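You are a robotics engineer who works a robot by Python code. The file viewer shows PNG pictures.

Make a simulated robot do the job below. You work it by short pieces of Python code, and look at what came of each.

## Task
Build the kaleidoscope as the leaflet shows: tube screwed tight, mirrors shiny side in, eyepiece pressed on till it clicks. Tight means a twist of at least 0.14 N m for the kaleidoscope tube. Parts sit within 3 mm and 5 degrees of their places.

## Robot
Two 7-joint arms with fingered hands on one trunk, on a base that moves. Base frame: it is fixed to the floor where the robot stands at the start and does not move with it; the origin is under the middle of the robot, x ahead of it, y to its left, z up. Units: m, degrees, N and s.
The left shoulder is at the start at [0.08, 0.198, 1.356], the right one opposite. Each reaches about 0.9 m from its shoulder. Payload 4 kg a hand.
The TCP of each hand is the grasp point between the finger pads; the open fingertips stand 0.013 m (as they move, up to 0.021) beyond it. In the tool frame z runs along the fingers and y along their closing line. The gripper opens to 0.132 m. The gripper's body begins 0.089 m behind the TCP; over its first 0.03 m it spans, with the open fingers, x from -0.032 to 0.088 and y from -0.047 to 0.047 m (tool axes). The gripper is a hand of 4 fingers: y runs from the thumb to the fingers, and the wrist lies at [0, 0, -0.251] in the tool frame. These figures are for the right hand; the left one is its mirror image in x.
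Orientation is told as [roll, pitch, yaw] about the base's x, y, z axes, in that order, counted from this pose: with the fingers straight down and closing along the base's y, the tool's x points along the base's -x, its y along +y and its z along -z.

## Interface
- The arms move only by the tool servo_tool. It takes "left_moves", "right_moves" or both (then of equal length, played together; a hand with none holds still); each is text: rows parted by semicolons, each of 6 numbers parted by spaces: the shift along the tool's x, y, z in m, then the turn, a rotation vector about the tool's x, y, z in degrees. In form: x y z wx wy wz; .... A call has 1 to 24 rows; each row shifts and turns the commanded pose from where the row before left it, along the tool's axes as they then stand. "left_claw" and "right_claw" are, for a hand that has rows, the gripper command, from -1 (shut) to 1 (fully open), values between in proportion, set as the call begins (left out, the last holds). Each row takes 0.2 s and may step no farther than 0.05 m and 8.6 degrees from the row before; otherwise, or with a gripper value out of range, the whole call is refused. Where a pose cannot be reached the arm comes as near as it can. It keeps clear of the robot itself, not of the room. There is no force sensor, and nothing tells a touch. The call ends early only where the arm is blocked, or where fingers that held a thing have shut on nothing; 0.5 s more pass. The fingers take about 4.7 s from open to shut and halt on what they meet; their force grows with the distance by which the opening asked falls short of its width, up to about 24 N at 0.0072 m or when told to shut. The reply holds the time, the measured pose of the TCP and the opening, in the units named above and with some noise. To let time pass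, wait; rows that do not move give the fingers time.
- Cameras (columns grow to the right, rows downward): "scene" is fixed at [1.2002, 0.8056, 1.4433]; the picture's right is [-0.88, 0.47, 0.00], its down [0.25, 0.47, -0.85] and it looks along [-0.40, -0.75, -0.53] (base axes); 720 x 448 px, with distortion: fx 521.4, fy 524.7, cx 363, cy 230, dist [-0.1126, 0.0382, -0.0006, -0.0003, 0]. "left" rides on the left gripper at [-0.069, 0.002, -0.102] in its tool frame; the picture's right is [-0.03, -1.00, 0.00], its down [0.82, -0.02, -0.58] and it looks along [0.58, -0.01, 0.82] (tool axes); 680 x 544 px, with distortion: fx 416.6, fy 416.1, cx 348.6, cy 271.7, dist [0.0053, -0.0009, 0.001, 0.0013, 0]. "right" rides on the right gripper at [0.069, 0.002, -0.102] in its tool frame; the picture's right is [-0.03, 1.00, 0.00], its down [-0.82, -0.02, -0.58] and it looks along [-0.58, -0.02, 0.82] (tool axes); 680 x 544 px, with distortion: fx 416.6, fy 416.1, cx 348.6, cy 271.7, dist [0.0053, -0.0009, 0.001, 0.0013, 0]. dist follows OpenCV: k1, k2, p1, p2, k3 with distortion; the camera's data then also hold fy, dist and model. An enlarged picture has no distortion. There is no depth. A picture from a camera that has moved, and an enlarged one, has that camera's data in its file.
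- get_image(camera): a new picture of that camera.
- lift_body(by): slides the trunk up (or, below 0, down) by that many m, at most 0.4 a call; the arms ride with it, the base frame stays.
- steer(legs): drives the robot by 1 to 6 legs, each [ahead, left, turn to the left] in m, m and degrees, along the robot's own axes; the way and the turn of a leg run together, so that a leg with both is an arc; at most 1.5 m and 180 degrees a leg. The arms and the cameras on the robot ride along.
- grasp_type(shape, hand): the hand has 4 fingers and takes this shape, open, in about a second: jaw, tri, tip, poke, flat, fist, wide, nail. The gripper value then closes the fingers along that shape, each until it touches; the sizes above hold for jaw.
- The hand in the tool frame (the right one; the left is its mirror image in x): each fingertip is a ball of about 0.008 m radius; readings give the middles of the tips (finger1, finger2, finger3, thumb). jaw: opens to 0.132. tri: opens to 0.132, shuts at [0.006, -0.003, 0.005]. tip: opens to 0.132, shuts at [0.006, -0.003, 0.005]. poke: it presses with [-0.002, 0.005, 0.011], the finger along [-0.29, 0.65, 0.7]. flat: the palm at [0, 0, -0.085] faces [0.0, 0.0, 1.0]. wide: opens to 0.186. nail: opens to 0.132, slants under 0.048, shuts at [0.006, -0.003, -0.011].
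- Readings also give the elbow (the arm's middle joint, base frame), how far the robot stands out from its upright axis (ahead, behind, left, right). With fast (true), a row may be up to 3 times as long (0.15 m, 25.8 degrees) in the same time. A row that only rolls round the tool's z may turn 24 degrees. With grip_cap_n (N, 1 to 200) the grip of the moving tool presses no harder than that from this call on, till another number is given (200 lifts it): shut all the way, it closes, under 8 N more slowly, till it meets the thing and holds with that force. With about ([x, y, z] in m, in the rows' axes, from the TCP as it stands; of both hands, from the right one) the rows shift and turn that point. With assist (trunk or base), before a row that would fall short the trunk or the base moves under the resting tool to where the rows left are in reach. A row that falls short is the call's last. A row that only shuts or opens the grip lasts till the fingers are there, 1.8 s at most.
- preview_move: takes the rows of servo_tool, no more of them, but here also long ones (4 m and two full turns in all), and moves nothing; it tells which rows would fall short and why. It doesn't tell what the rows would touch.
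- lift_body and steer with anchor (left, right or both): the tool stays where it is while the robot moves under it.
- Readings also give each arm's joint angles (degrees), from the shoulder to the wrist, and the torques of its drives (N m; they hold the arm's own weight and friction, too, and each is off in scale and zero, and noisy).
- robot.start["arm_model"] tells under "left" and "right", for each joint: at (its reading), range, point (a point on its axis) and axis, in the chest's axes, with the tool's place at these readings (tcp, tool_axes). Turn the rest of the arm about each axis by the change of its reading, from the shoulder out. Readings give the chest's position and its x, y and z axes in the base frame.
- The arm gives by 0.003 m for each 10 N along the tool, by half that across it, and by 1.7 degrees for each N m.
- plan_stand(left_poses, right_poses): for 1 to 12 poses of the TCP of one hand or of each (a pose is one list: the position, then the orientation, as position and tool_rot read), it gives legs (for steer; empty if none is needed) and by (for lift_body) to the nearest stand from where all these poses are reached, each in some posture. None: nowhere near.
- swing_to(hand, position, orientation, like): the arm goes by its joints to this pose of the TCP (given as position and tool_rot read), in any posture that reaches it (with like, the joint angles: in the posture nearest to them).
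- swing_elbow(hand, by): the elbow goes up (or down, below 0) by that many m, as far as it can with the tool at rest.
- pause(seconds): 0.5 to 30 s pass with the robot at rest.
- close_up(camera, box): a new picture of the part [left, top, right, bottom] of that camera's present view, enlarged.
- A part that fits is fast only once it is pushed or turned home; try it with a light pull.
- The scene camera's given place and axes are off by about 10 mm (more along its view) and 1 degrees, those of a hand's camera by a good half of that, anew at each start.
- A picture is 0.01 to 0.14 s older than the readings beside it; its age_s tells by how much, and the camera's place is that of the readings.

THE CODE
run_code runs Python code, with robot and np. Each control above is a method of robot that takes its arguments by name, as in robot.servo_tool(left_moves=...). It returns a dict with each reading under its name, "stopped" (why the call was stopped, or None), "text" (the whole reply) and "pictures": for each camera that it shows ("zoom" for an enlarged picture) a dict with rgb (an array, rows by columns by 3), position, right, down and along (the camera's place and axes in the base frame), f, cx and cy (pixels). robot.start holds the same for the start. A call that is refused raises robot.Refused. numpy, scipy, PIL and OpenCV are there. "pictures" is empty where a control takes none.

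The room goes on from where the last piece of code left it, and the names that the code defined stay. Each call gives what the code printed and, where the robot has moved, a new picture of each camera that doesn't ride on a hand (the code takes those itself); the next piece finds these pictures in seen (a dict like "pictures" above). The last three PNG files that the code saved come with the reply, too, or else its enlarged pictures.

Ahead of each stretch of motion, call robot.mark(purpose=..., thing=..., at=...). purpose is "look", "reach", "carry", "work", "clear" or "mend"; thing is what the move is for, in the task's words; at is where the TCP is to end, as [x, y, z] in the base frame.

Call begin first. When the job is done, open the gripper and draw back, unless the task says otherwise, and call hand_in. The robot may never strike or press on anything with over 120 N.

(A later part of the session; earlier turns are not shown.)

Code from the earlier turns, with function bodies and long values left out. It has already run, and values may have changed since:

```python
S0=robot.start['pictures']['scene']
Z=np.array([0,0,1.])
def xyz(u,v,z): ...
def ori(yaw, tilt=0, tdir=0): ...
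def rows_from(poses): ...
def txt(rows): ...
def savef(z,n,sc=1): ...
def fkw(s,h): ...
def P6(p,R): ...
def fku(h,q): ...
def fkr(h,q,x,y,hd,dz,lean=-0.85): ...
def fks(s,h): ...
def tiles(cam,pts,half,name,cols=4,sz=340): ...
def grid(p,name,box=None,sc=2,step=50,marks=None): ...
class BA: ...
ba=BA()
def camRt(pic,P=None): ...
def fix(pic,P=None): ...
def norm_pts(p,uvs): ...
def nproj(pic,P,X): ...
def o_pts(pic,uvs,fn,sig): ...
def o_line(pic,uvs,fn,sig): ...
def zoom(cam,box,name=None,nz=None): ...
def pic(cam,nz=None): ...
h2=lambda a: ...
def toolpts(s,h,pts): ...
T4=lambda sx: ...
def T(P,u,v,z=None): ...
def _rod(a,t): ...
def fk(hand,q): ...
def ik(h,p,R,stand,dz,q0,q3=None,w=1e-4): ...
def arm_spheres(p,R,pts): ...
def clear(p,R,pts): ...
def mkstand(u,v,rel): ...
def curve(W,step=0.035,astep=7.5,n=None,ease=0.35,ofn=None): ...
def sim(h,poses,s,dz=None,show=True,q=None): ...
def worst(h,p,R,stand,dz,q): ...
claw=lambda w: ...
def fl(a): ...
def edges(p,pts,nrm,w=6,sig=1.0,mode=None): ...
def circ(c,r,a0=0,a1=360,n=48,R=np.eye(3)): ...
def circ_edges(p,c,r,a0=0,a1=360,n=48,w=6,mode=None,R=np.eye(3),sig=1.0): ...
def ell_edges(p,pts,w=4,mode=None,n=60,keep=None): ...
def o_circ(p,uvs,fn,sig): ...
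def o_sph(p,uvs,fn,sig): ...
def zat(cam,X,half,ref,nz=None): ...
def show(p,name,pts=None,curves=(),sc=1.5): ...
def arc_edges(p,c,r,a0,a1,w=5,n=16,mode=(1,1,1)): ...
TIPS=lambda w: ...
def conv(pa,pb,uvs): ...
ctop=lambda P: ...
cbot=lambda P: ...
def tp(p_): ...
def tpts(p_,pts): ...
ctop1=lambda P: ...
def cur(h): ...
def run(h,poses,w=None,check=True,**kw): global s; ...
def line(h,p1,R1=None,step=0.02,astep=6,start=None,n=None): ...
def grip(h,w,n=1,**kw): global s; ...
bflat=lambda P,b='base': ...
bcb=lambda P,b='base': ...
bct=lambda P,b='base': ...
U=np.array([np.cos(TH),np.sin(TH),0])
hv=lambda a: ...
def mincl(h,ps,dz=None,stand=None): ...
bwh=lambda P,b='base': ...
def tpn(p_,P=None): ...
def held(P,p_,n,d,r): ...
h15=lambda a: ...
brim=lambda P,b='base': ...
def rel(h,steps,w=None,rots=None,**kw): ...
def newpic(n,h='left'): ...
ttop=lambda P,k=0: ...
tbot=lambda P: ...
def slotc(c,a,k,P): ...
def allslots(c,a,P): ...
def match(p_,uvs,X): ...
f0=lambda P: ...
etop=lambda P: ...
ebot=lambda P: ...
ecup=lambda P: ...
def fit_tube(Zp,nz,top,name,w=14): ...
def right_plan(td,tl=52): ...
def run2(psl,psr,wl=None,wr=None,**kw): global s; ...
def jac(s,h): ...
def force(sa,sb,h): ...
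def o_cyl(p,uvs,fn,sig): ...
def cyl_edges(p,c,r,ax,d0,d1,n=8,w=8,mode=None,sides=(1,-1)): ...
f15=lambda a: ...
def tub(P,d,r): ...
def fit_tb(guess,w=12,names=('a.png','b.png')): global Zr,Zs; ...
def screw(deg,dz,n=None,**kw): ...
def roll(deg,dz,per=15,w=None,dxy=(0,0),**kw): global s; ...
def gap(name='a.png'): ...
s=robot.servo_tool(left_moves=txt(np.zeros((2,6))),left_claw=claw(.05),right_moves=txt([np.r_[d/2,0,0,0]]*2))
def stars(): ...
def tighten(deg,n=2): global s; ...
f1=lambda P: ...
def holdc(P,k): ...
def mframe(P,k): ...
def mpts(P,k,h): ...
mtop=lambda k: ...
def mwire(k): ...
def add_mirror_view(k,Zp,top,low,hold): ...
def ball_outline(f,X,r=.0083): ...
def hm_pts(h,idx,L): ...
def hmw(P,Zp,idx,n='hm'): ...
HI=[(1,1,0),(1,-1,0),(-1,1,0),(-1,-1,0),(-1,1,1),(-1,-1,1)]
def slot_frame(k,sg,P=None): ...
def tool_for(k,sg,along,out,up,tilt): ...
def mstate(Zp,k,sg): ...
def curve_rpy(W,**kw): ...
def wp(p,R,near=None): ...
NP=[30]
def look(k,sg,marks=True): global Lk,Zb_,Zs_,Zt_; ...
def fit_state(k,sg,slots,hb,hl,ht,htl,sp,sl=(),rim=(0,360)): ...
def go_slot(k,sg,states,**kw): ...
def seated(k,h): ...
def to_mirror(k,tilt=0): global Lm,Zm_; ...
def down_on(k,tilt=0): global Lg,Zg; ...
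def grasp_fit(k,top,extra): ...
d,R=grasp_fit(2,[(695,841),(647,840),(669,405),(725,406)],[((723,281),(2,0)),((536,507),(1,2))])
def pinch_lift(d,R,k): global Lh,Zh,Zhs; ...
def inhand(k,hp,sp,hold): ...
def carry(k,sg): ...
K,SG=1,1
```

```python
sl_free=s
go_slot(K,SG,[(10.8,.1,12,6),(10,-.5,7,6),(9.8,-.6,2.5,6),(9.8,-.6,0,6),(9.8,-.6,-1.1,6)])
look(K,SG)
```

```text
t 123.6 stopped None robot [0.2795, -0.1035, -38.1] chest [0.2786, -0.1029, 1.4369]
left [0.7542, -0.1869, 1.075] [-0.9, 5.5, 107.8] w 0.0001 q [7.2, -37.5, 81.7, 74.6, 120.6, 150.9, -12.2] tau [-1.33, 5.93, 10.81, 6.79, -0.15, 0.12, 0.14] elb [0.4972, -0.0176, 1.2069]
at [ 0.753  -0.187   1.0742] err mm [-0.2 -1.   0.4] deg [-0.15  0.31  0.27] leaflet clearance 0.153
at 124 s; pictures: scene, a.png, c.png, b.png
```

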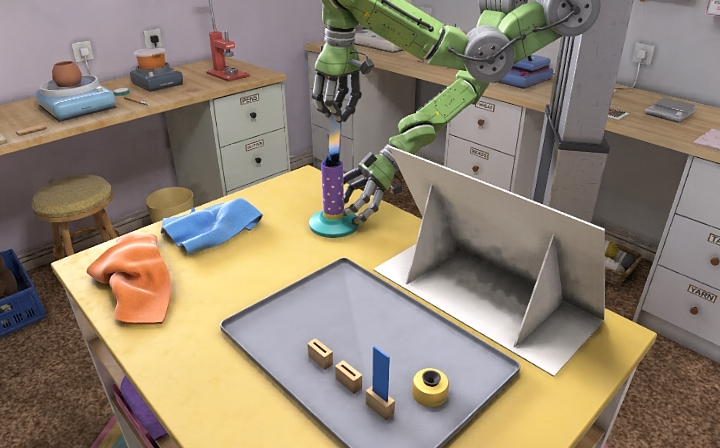

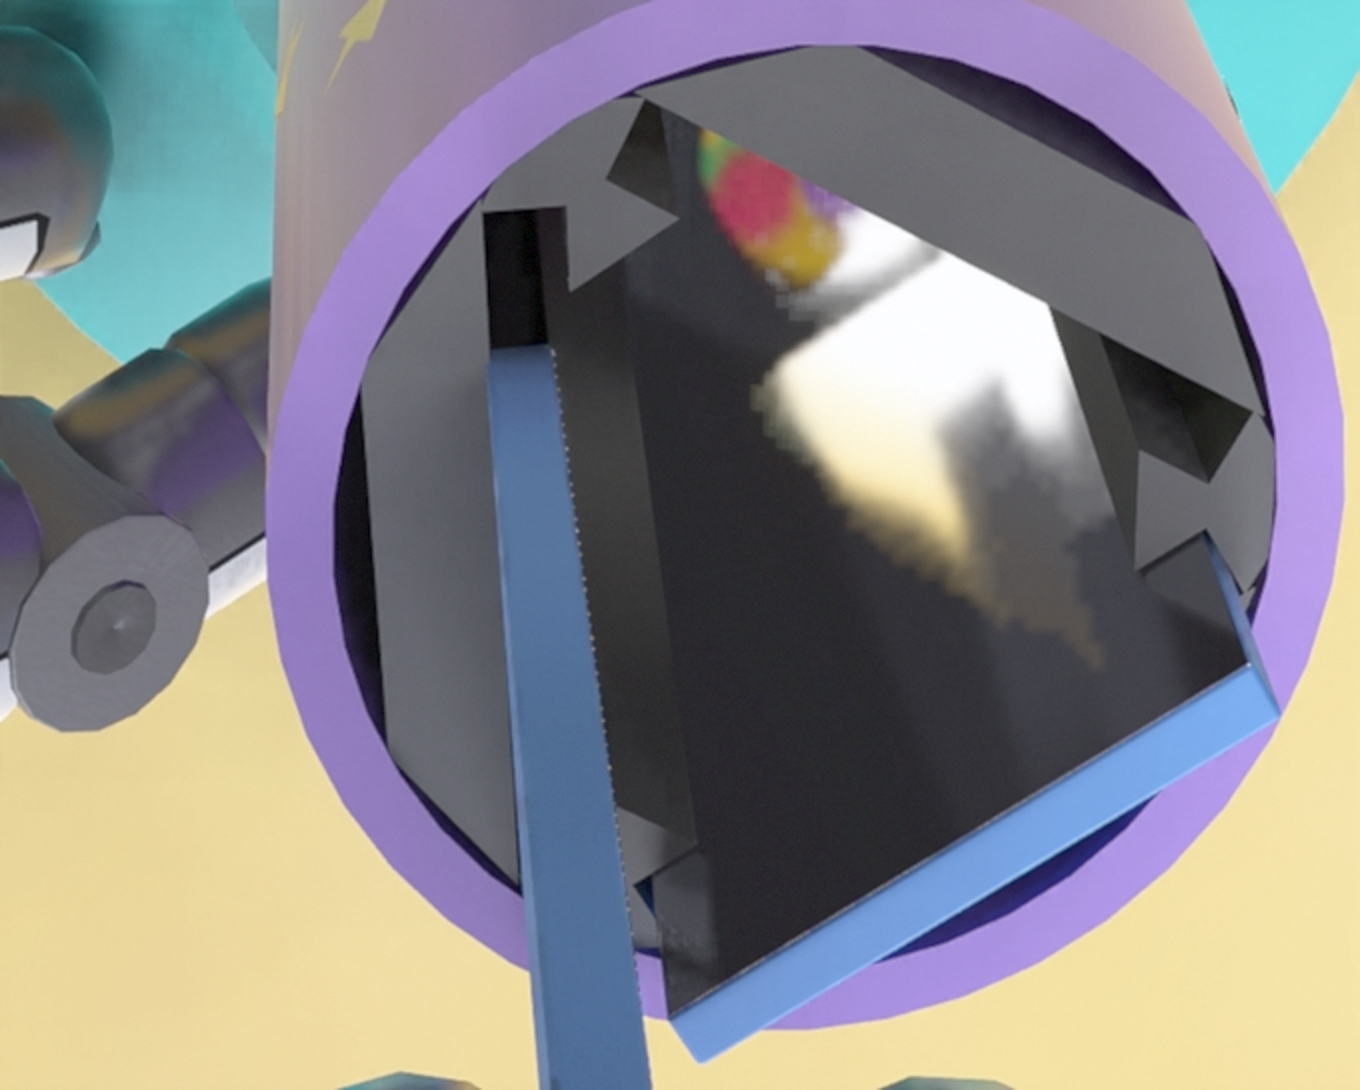

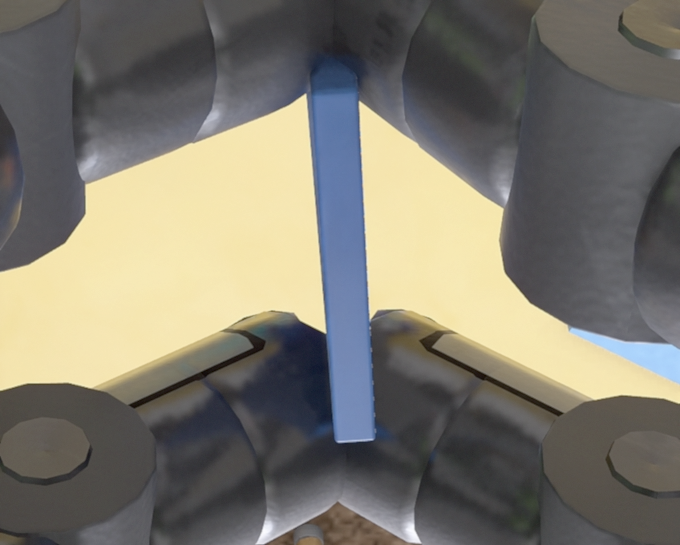

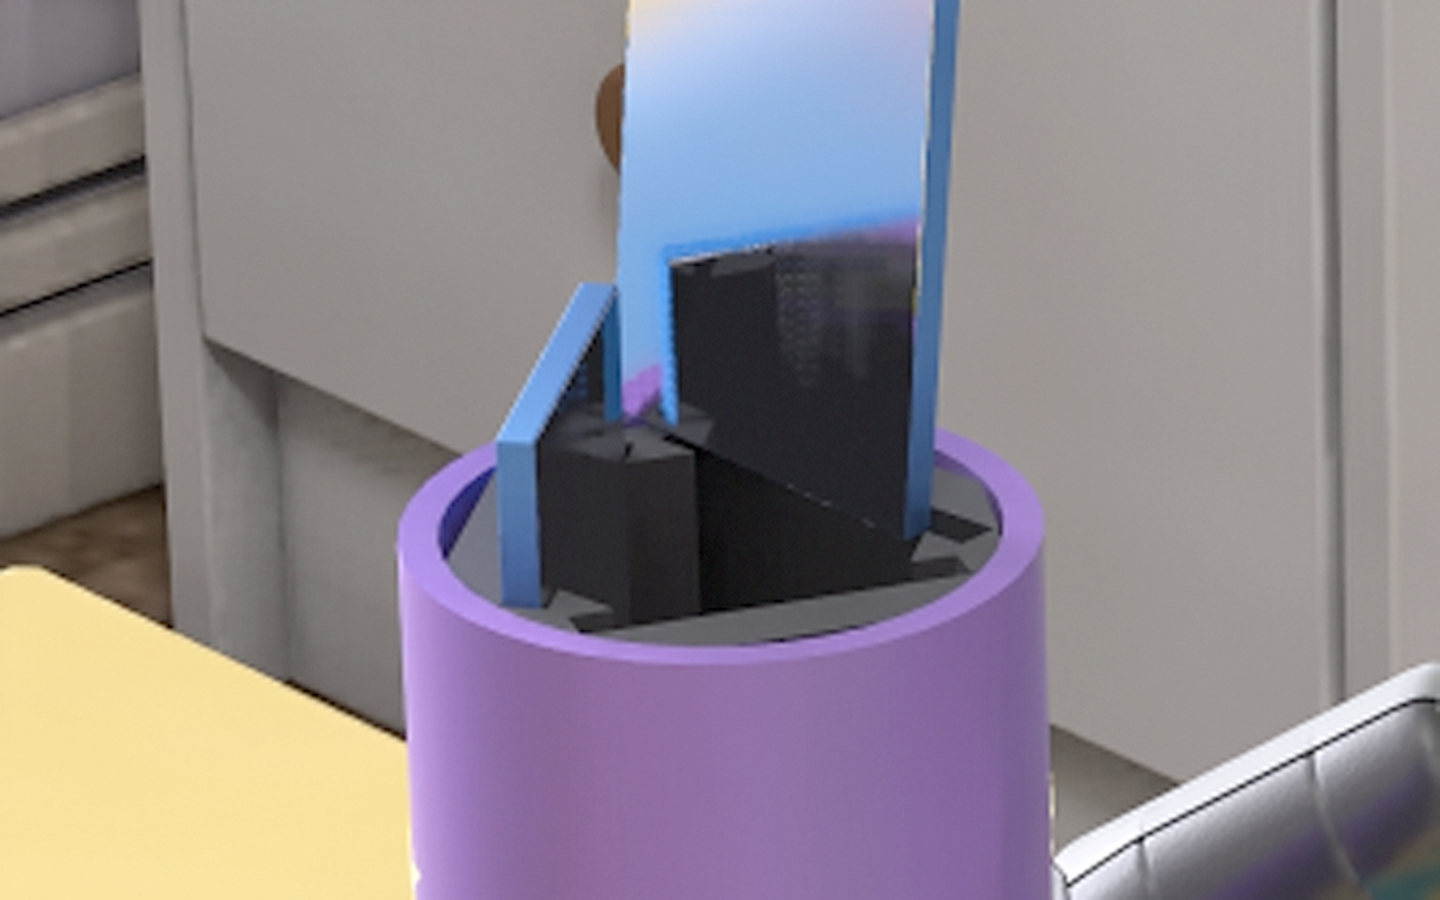

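```python
X=fit_state(K,SG,[(483,212),(566,206),(644,99),(607,178),(1252,411),(1209,482),(1207,530),(1241,594),(634,886)],
  [((487,349),(-1,1,1)),((555,344),(-1,-1,1))],[((539,1088),(1,1)),((652,1088),(-1,-1))],
  [((334,442),(1,1,0)),((375,441),(1,-1,0))],[((314,120),1),((360,120),-1)],
  [((905,540),(-1,-1,1)),((929,531),(-1,1,1))],[((935,5),(-1,-1)),((960,5),(-1,1)),((629,5),(1,-1)),((617,260),(1,-1))],rim=(-20,170))
```

```text
{'q0': 0.21, 'q1': 0.43, 'qp0': 0.42, 'qp1': 0.81, 'qp2': 1.07, 'ql00': 0.06, 'ql01': 1.45, 'ql10': 0.97, 'ql11': 0.7, 'ql12': 0.53, 'ql13': 0.41, 'qt0': 0.87, 'qt1': 0.23}
hm [-0.0011 -0.0003 -0.0038] [-0.66  0.34 -6.43] top [ 0.7663 -0.1866  0.9584] [83.48] [ 0.0004 -0.0007  0.0007 -0.001   0.0012  0.0011]
near corner (along,out,up) mm [ 8.87  0.42 -1.87] far corner [-20.77   0.05   1.19] tilt in plane 6.05 out of plane -0.29 yaw -0.71
at 124 s; pictures: none, as the robot has not moved
```

```python
ba.P['hm']=ba.P['hm']+np.radians([0,0,0,0,0,-.5])
sl_free=s; go_slot(K,SG,[(10.5,.6,-1.7,6),(13,.6,-1.7,6),(15.5,.6,-1.7,5.7),(15.6,.5,-2.6,4.5),(15.5,.4,-4,3),(15.2,.2,-7,1.3),(14.9,0,-12,0)]); print(force(sl_free,s,'left'))
look(K,SG)
```

```text
t 125.4 stopped None robot [0.2795, -0.1035, -38.1] chest [0.279, -0.103, 1.4369]
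left [0.7549, -0.1944, 1.0633] [-0.9, -0.8, 106.4] w 0.0001 q [3.6, -33.9, 84.4, 64.3, 114.2, 153.2, -13.8] tau [-1.48, 6.72, 11.21, 6.95, -0.25, 0.04, 0.2] elb [0.5125, -0.0289, 1.2173]
at [ 0.7548 -0.1925  1.0612] err mm [-0.6 -0.  -0.9] deg [ 0.38  0.   -0.02] leaflet clearance 0.162
[ 0.7 -0.3  0.5]
at 125 s; pictures: scene, a.png, c.png, b.png
```

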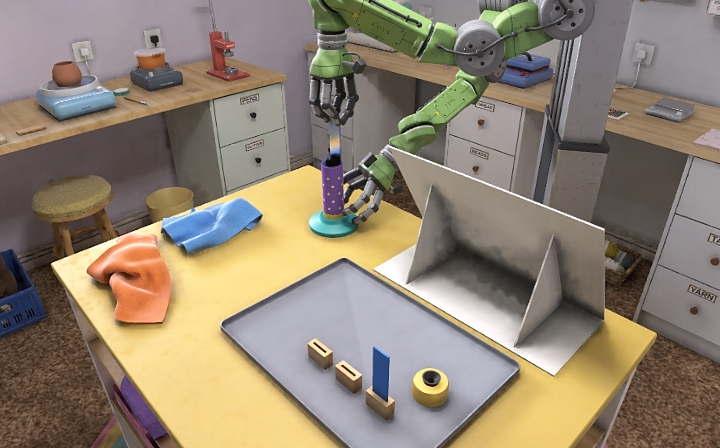

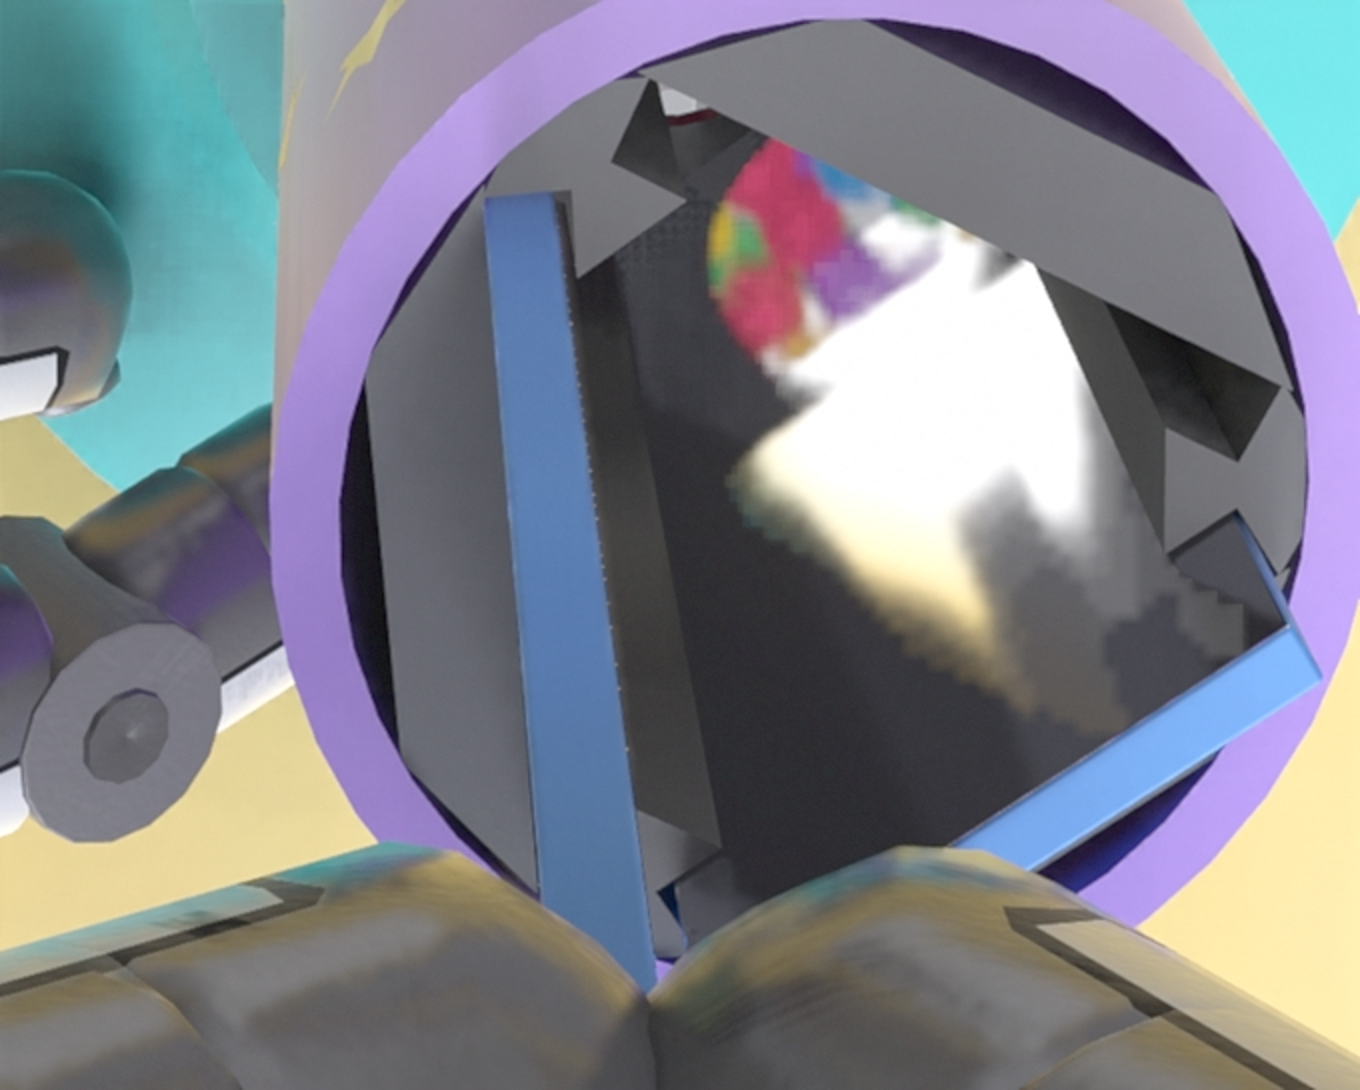

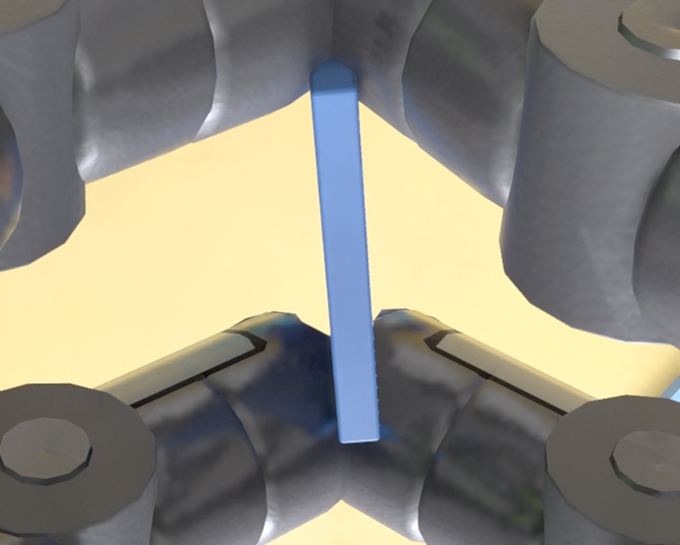

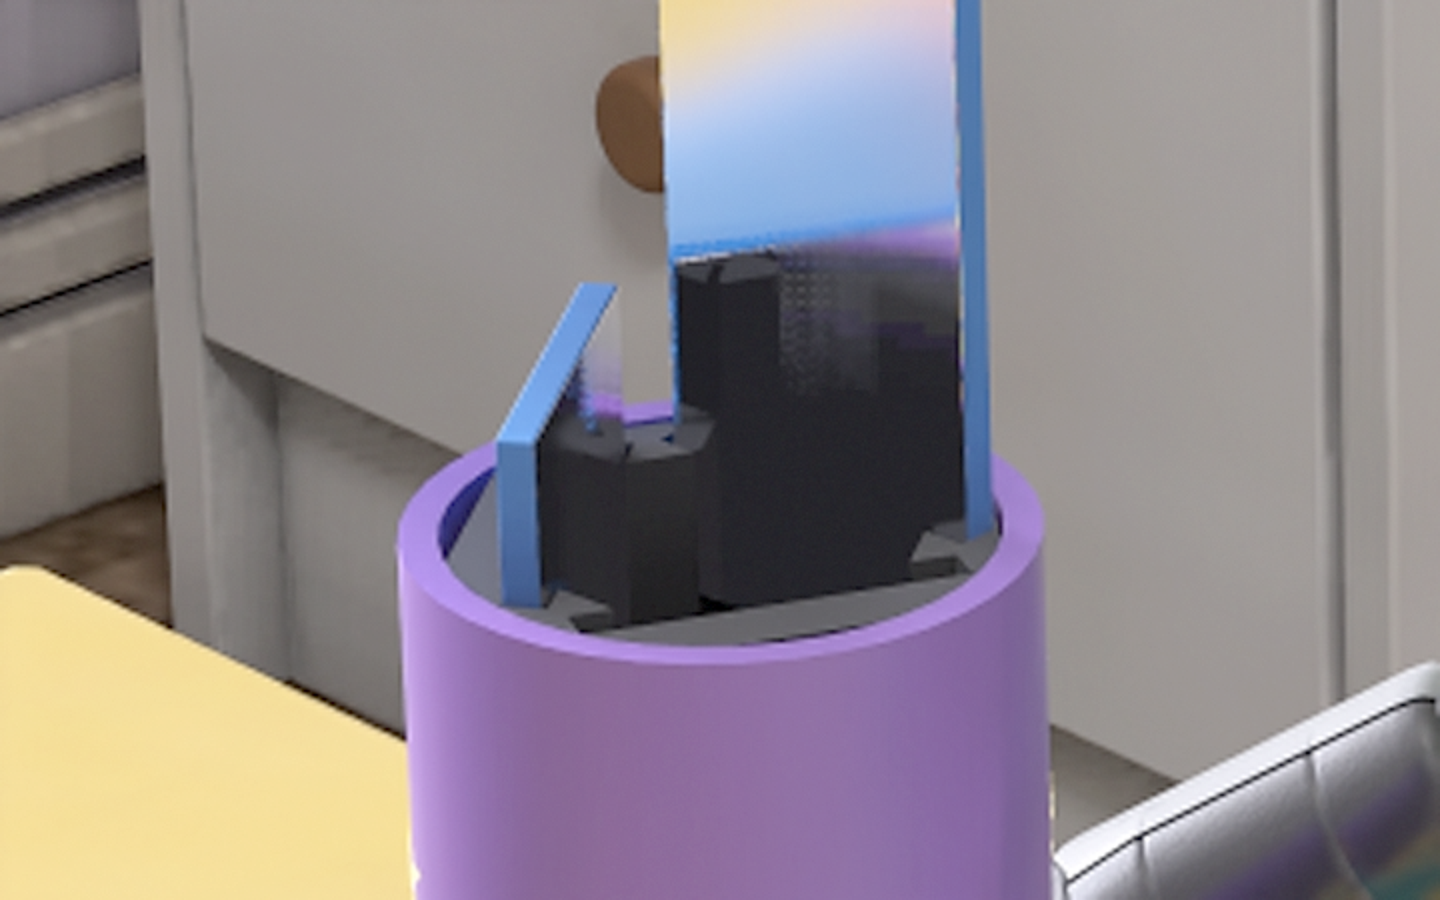

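```python
def slide_release(total):
    w=np.array([.5]+[1]*7+[.6,.3]); w/=w.sum()
    rel('left',[np.array([.0005,.0007,-total])*a for a in w]); F=force(sl_free,s,'left'); print(F)
    Zq=zat('scene',ba.P['top']+Z*.01,36,S0); show(Zq,'c.png',sc=1)
    assert abs(F[2])<4
    robot.mark(purpose='clear',thing='mirror',at=fl(cur('left')[0])); grip('left',0.018)
    Zq=zat('scene',ba.P['top']+Z*.01,36,S0); show(Zq,'b.png',None,[seated(k,.013) for k in range(3)]); Lq=pic('left'); show(zat('left',ba.P['top'],170,Lq),'a.png')
slide_release(.0745)
```

```text
t 127.7 stopped None robot [0.2795, -0.1035, -38.1] chest [0.2788, -0.103, 1.4369]
left [0.7549, -0.1919, 0.9883] [-0.9, -0.7, 106.4] w 0.0001 q [3.8, -28.1, 64.6, 72.0, 125.6, 139.2, -2.6] tau [-1.27, 6.37, 10.12, 6.79, -0.34, 0.0, 0.2] elb [0.5007, -0.0259, 1.1702]
at [ 0.755  -0.1922  0.9881] err mm [-0.3 -0.3  1.4] deg [-0.01 -0.1  -0.02] leaflet clearance 0.137
[ 0.7  0.3 -0.9]
t 129.1 stopped None robot [0.2795, -0.1035, -38.1] chest [0.2788, -0.1029, 1.4369]
left [0.7557, -0.1921, 0.9876] [-0.9, -0.8, 106.4] w 0.0186 q [3.8, -28.0, 64.6, 71.9, 125.5, 139.2, -2.7] tau [-1.62, 7.21, 10.68, 6.55, -0.19, 0.06, 0.16] elb [0.5042, -0.0273, 1.1717]
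[[-0.0182, 0.0172, 0.0048], [0.018, 0.0167, 0.0049], [0.0174, -0.0171, 0.0049], [-0.0182, -0.0174, 0.0047]]
at 129 s; pictures: scene, c.png, b.png, a.png
```

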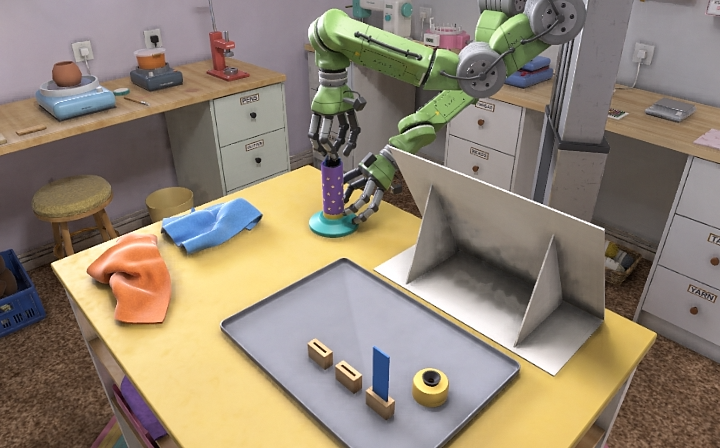

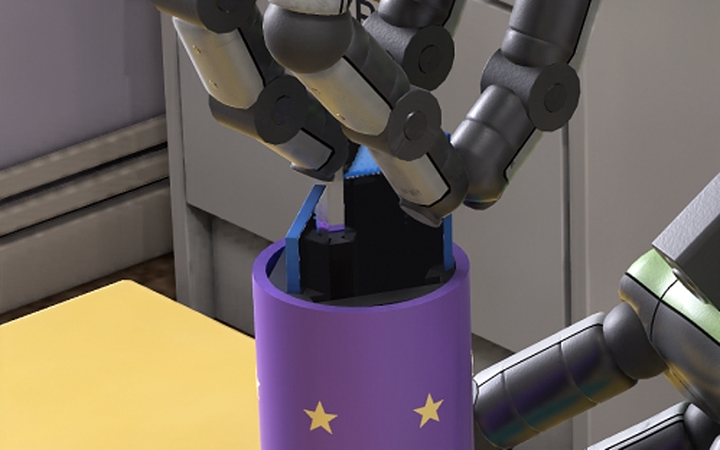

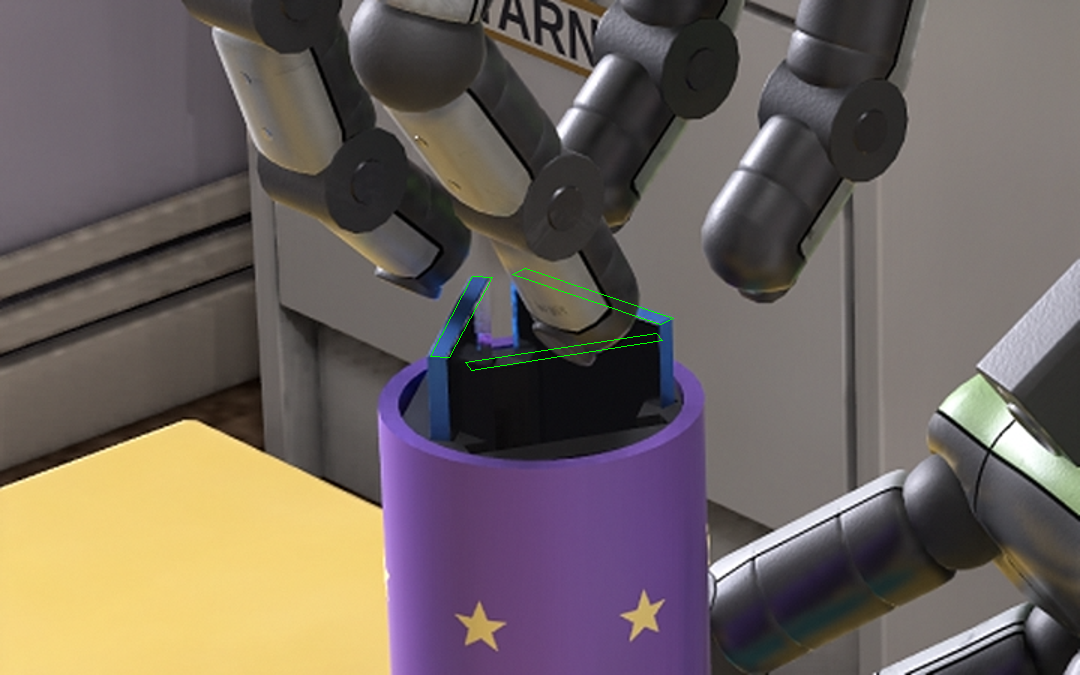

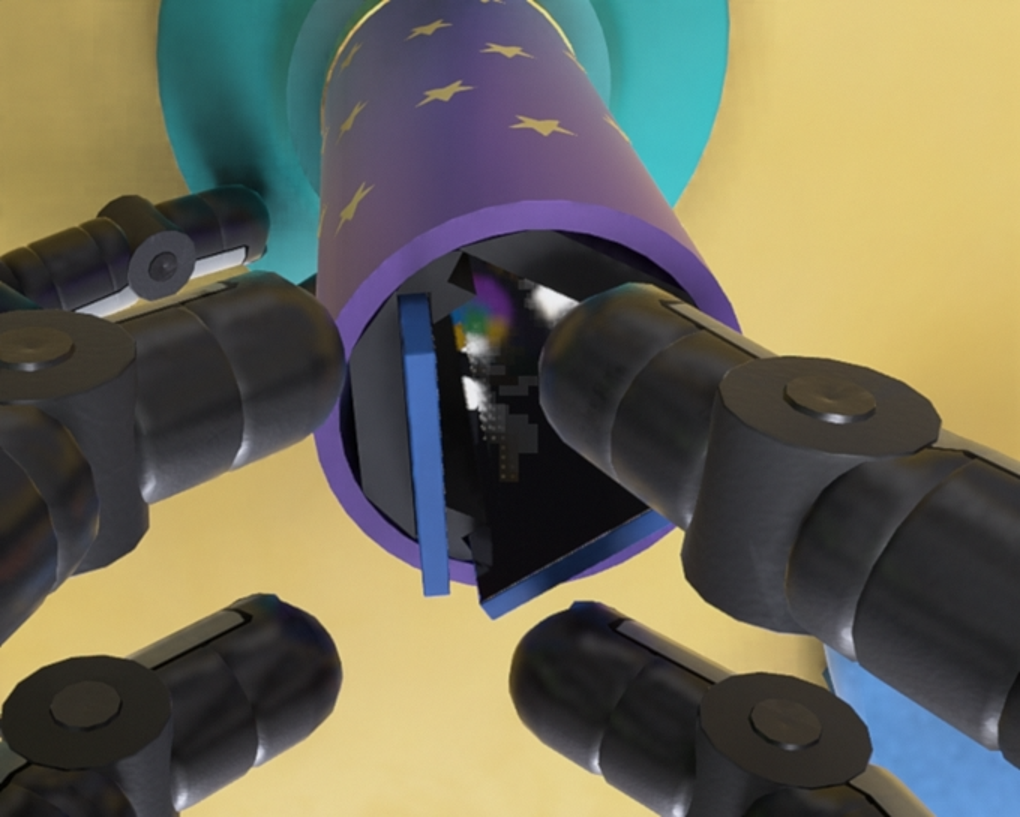

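```python
pl,Rl=cur('left')
pv=robot.preview_move(left_moves=txt(rows_from([(pl,Rl),(mtop(3)+Z*.04,ori(106)),(mtop(3)-Z*.008+U*.003,ori(106))]))); print(pv['text'].split('\n')[0])
sim('left',[None,(mtop(3)+Z*.04,ori(106)),(mtop(3)-Z*.004,ori(106))],s)
if 'every row is in reach' in pv: to_mirror(3)
```

```text
every row is in reach
[0.994 0.068 0.964] [ 74.  43.  18.  27. 146. 107. -54.] cl 0.129 worst 0.110 best 0.131 err 0.0000 0.0
[0.994 0.068 0.92 ] [ 74.  50.   6.  23. 151.  95. -48.] cl 0.123 worst 0.117 best 0.117 err 0.0000 0.0
[0.114 0.105 0.089 0.075 0.063 0.053 0.045 0.04  0.039 0.039 0.039 0.04
 0.043 0.048 0.053 0.061 0.076 0.096 0.112] [ 74.  43.  23.  18. 149. 101. -51.]
t 133.5 stopped None robot [0.2795, -0.1035, -38.1] chest [0.281, -0.1002, 1.4373]
left [0.9356, 0.3446, 0.9552] [0.1, -0.2, 106.1] w 0.0194 q [74.0, 42.5, 21.3, 20.9, 148.1, 102.2, -51.3] tau [-1.68, 20.22, 11.88, 6.26, -0.28, 0.1, 0.13] elb [0.6918, 0.1657, 1.265]
at [0.9365 0.3426 0.9552] err mm [ 0.7 -0.7 -0.3] deg [ 0.04  0.08 -0.17] leaflet clearance 0.133
at 133 s; pictures: scene, a.png, b.png
```

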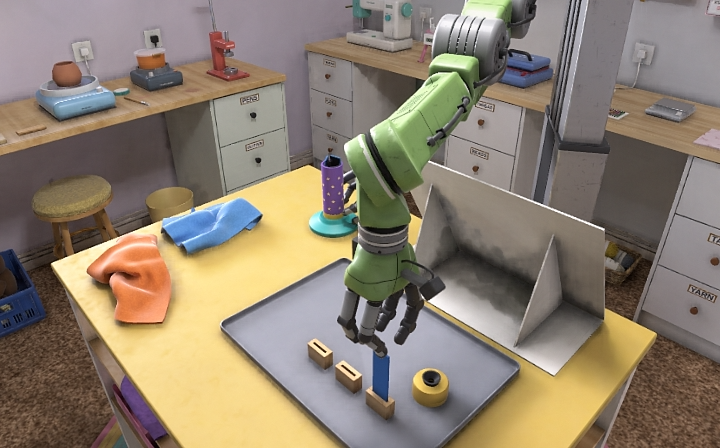

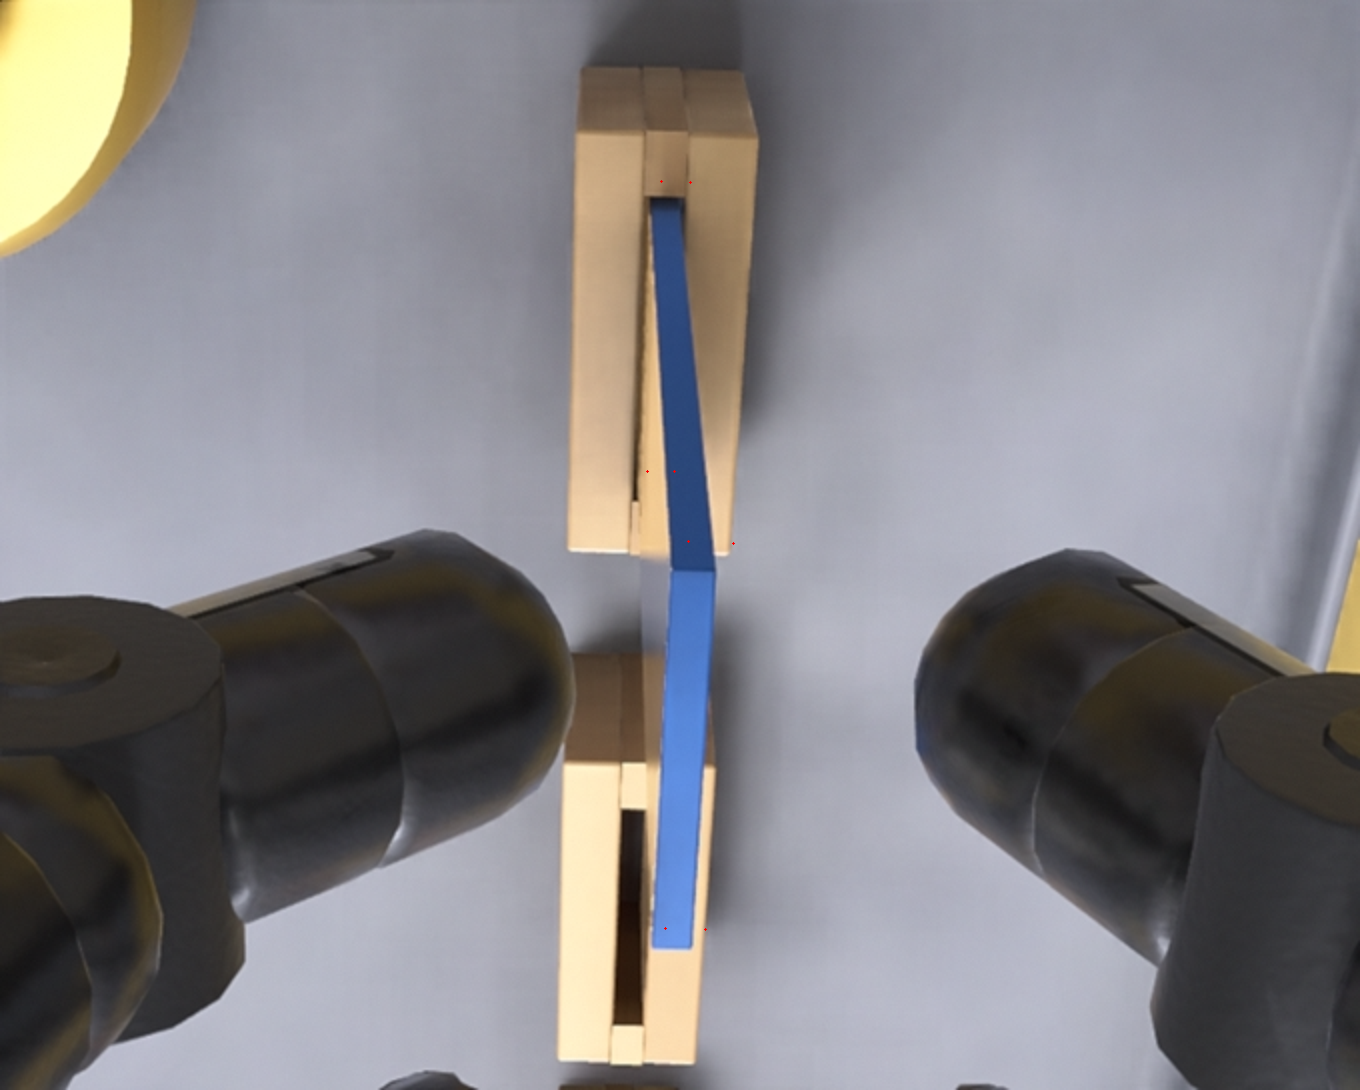

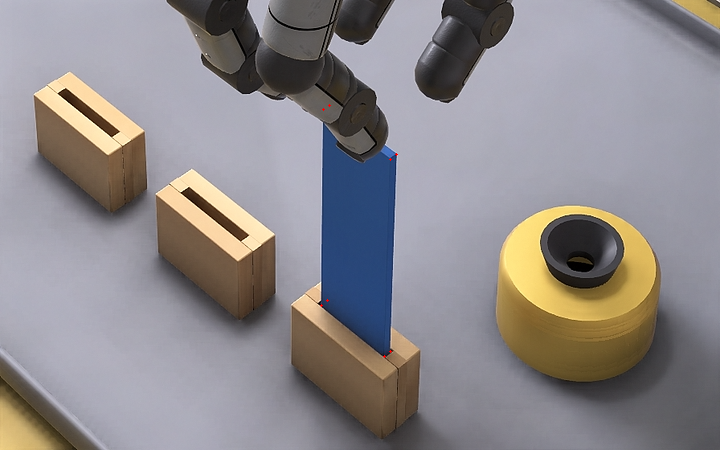

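```python
add_mirror_view(3,Zm_,[(692,949),(653,948),(671,570),(716,571)],[(653,208),(682,209)],[(731,555),(759,137),(576,131),(744,72),(581,67)])
down_on(3)
```

```text
{'hs1': 1.15, 'ms1': 0.75, 'hs2': 0.77, 'ms2': 0.92, 'hs3': 1.04, 'ms3': 0.86, 'mh1': 0.32, 'hh1': 0.44, 'mh2': 0.47, 'hh2': 0.59, 'mh3': 0.49, 'hh3': 0.48}
[0.008906   0.02178801 0.02970388] [0.00144127 0.0148436  0.11993744] [16.2771478] [ 0.0009 -0.0013 -0.0018  0.0006 -0.0009 -0.0005] [0.9944 0.0676 0.9234] [ 0.06 -0.06  0.02]
top in tool [0.0014 0.0013 0.0325]
t 135.0 stopped None robot [0.2795, -0.1035, -38.1] chest [0.2812, -0.1001, 1.4374]
left [0.935, 0.3407, 0.9198] [0.0, 0.4, 105.3] w 0.0131 q [74.0, 48.0, 10.9, 19.4, 152.2, 93.8, -48.6] tau [-1.37, 18.87, 11.81, 6.6, -0.25, 0.18, 0.13] elb [0.6966, 0.1698, 1.2623]
at [0.9353 0.3405 0.9188] err mm [-0.3 -3.1 -1.7] deg [-0.32 -0.04 -0.09] leaflet clearance 0.124
at 135 s; pictures: scene, a.png
```

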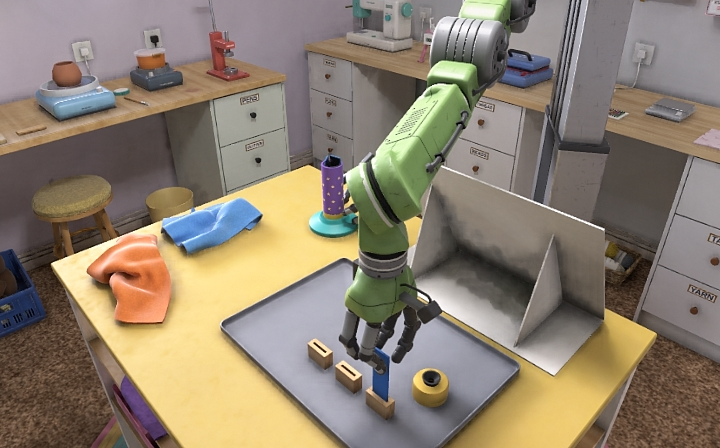

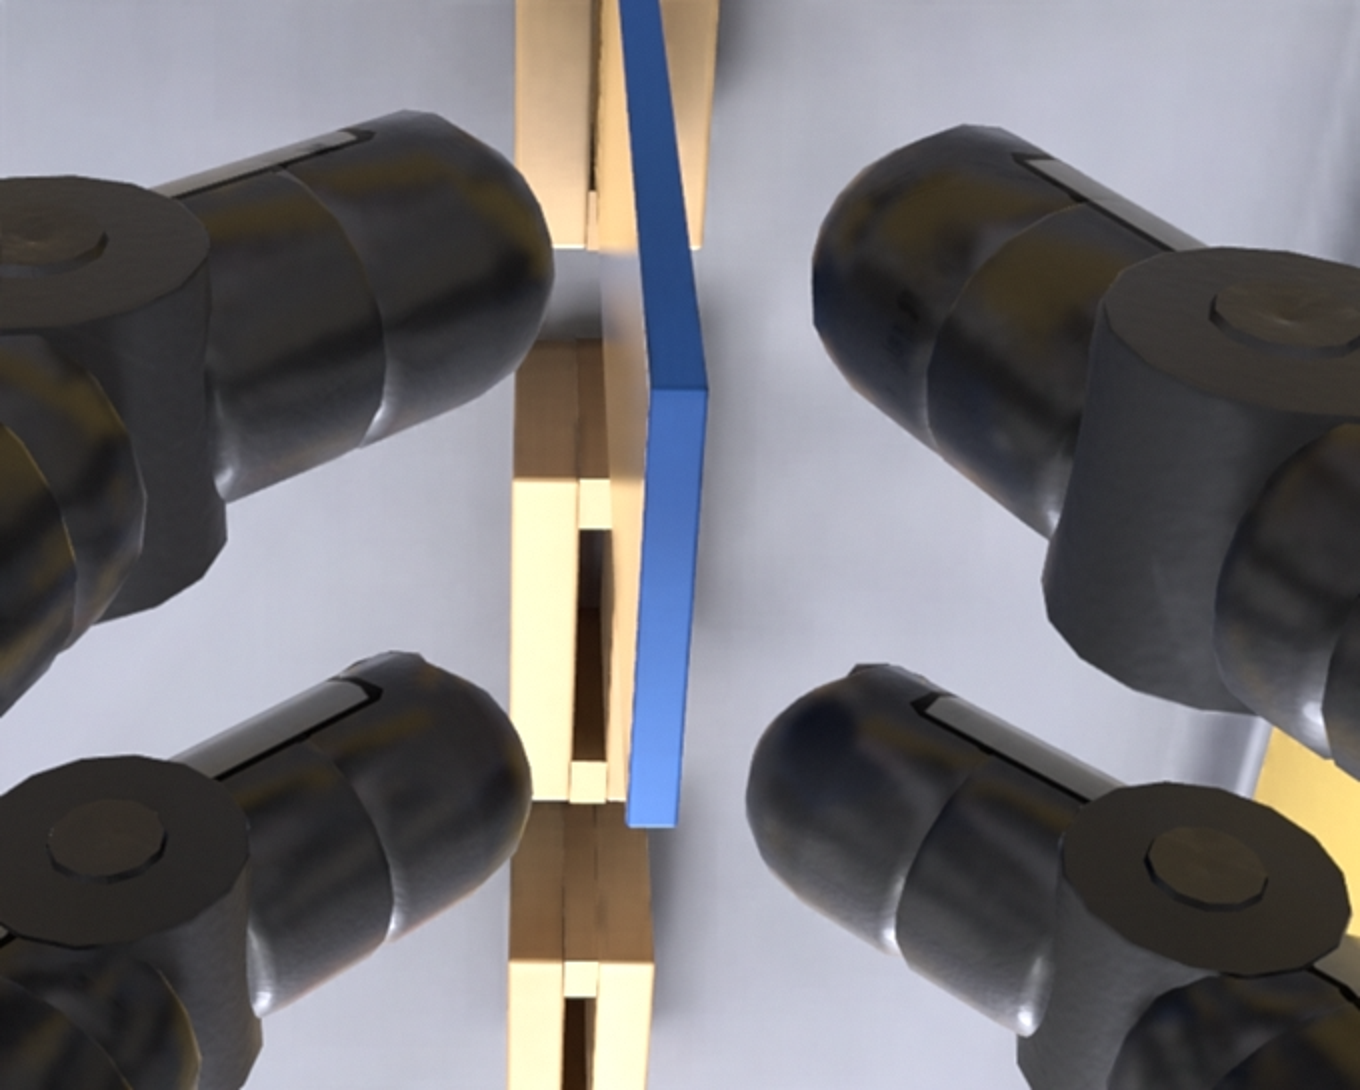

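```python
d,R=grasp_fit(3,[(676,828),(627,827),(651,388),(708,389)],[((702,250),(3,0)),((512,477),(2,2)),((509,961),(1,2)),((654,964),(1,1))])
assert np.abs(d-[0,0,-.003]).max()<.003
pinch_lift(d,R,0)
```

```text
{'g1': 0.21, 'g2': 0.75}
[ 0.001  -0.0005 -0.0011 -0.0016  0.0013 -0.0012] top in tool [-0.0017 -0.     -0.0039]
t 136.4 stopped None robot [0.2795, -0.1035, -38.1] chest [0.2814, -0.1001, 1.4374]
left [0.9353, 0.3417, 0.9194] [0.1, 0.4, 105.3] w 0.0 q [74.2, 48.5, 10.4, 19.2, 152.3, 93.5, -48.7] tau [-1.49, 19.47, 11.62, 6.57, -0.22, 0.09, 0.18] elb [0.6953, 0.1755, 1.2656]
at [0.9353 0.3425 0.9198] err mm [ 0.5  0.3 -0. ] deg [-0.01 -0.11  0.1 ] leaflet clearance 0.124
[[-0.018, 0.0053, 0.0039], [0.0177, 0.0062, 0.005], [0.0173, -0.0061, 0.0047], [-0.0189, -0.0044, 0.0036]]
t 137.9 stopped None robot [0.2795, -0.1035, -38.1] chest [0.2808, -0.1002, 1.4374]
left [0.9334, 0.3432, 0.9644] [0.0, 0.4, 105.3] w 0.0 q [74.2, 40.7, 24.0, 21.9, 147.3, 104.8, -53.5] tau [-1.16, 19.38, 11.74, 6.46, -0.16, 0.03, 0.14] elb [0.6885, 0.1645, 1.2683]
at [0.9343 0.3432 0.9653] err mm [-1.   0.7  1.5] deg [-0.1   0.12  0.01] leaflet clearance 0.134
at 138 s; pictures: scene, a.png, b.png
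```

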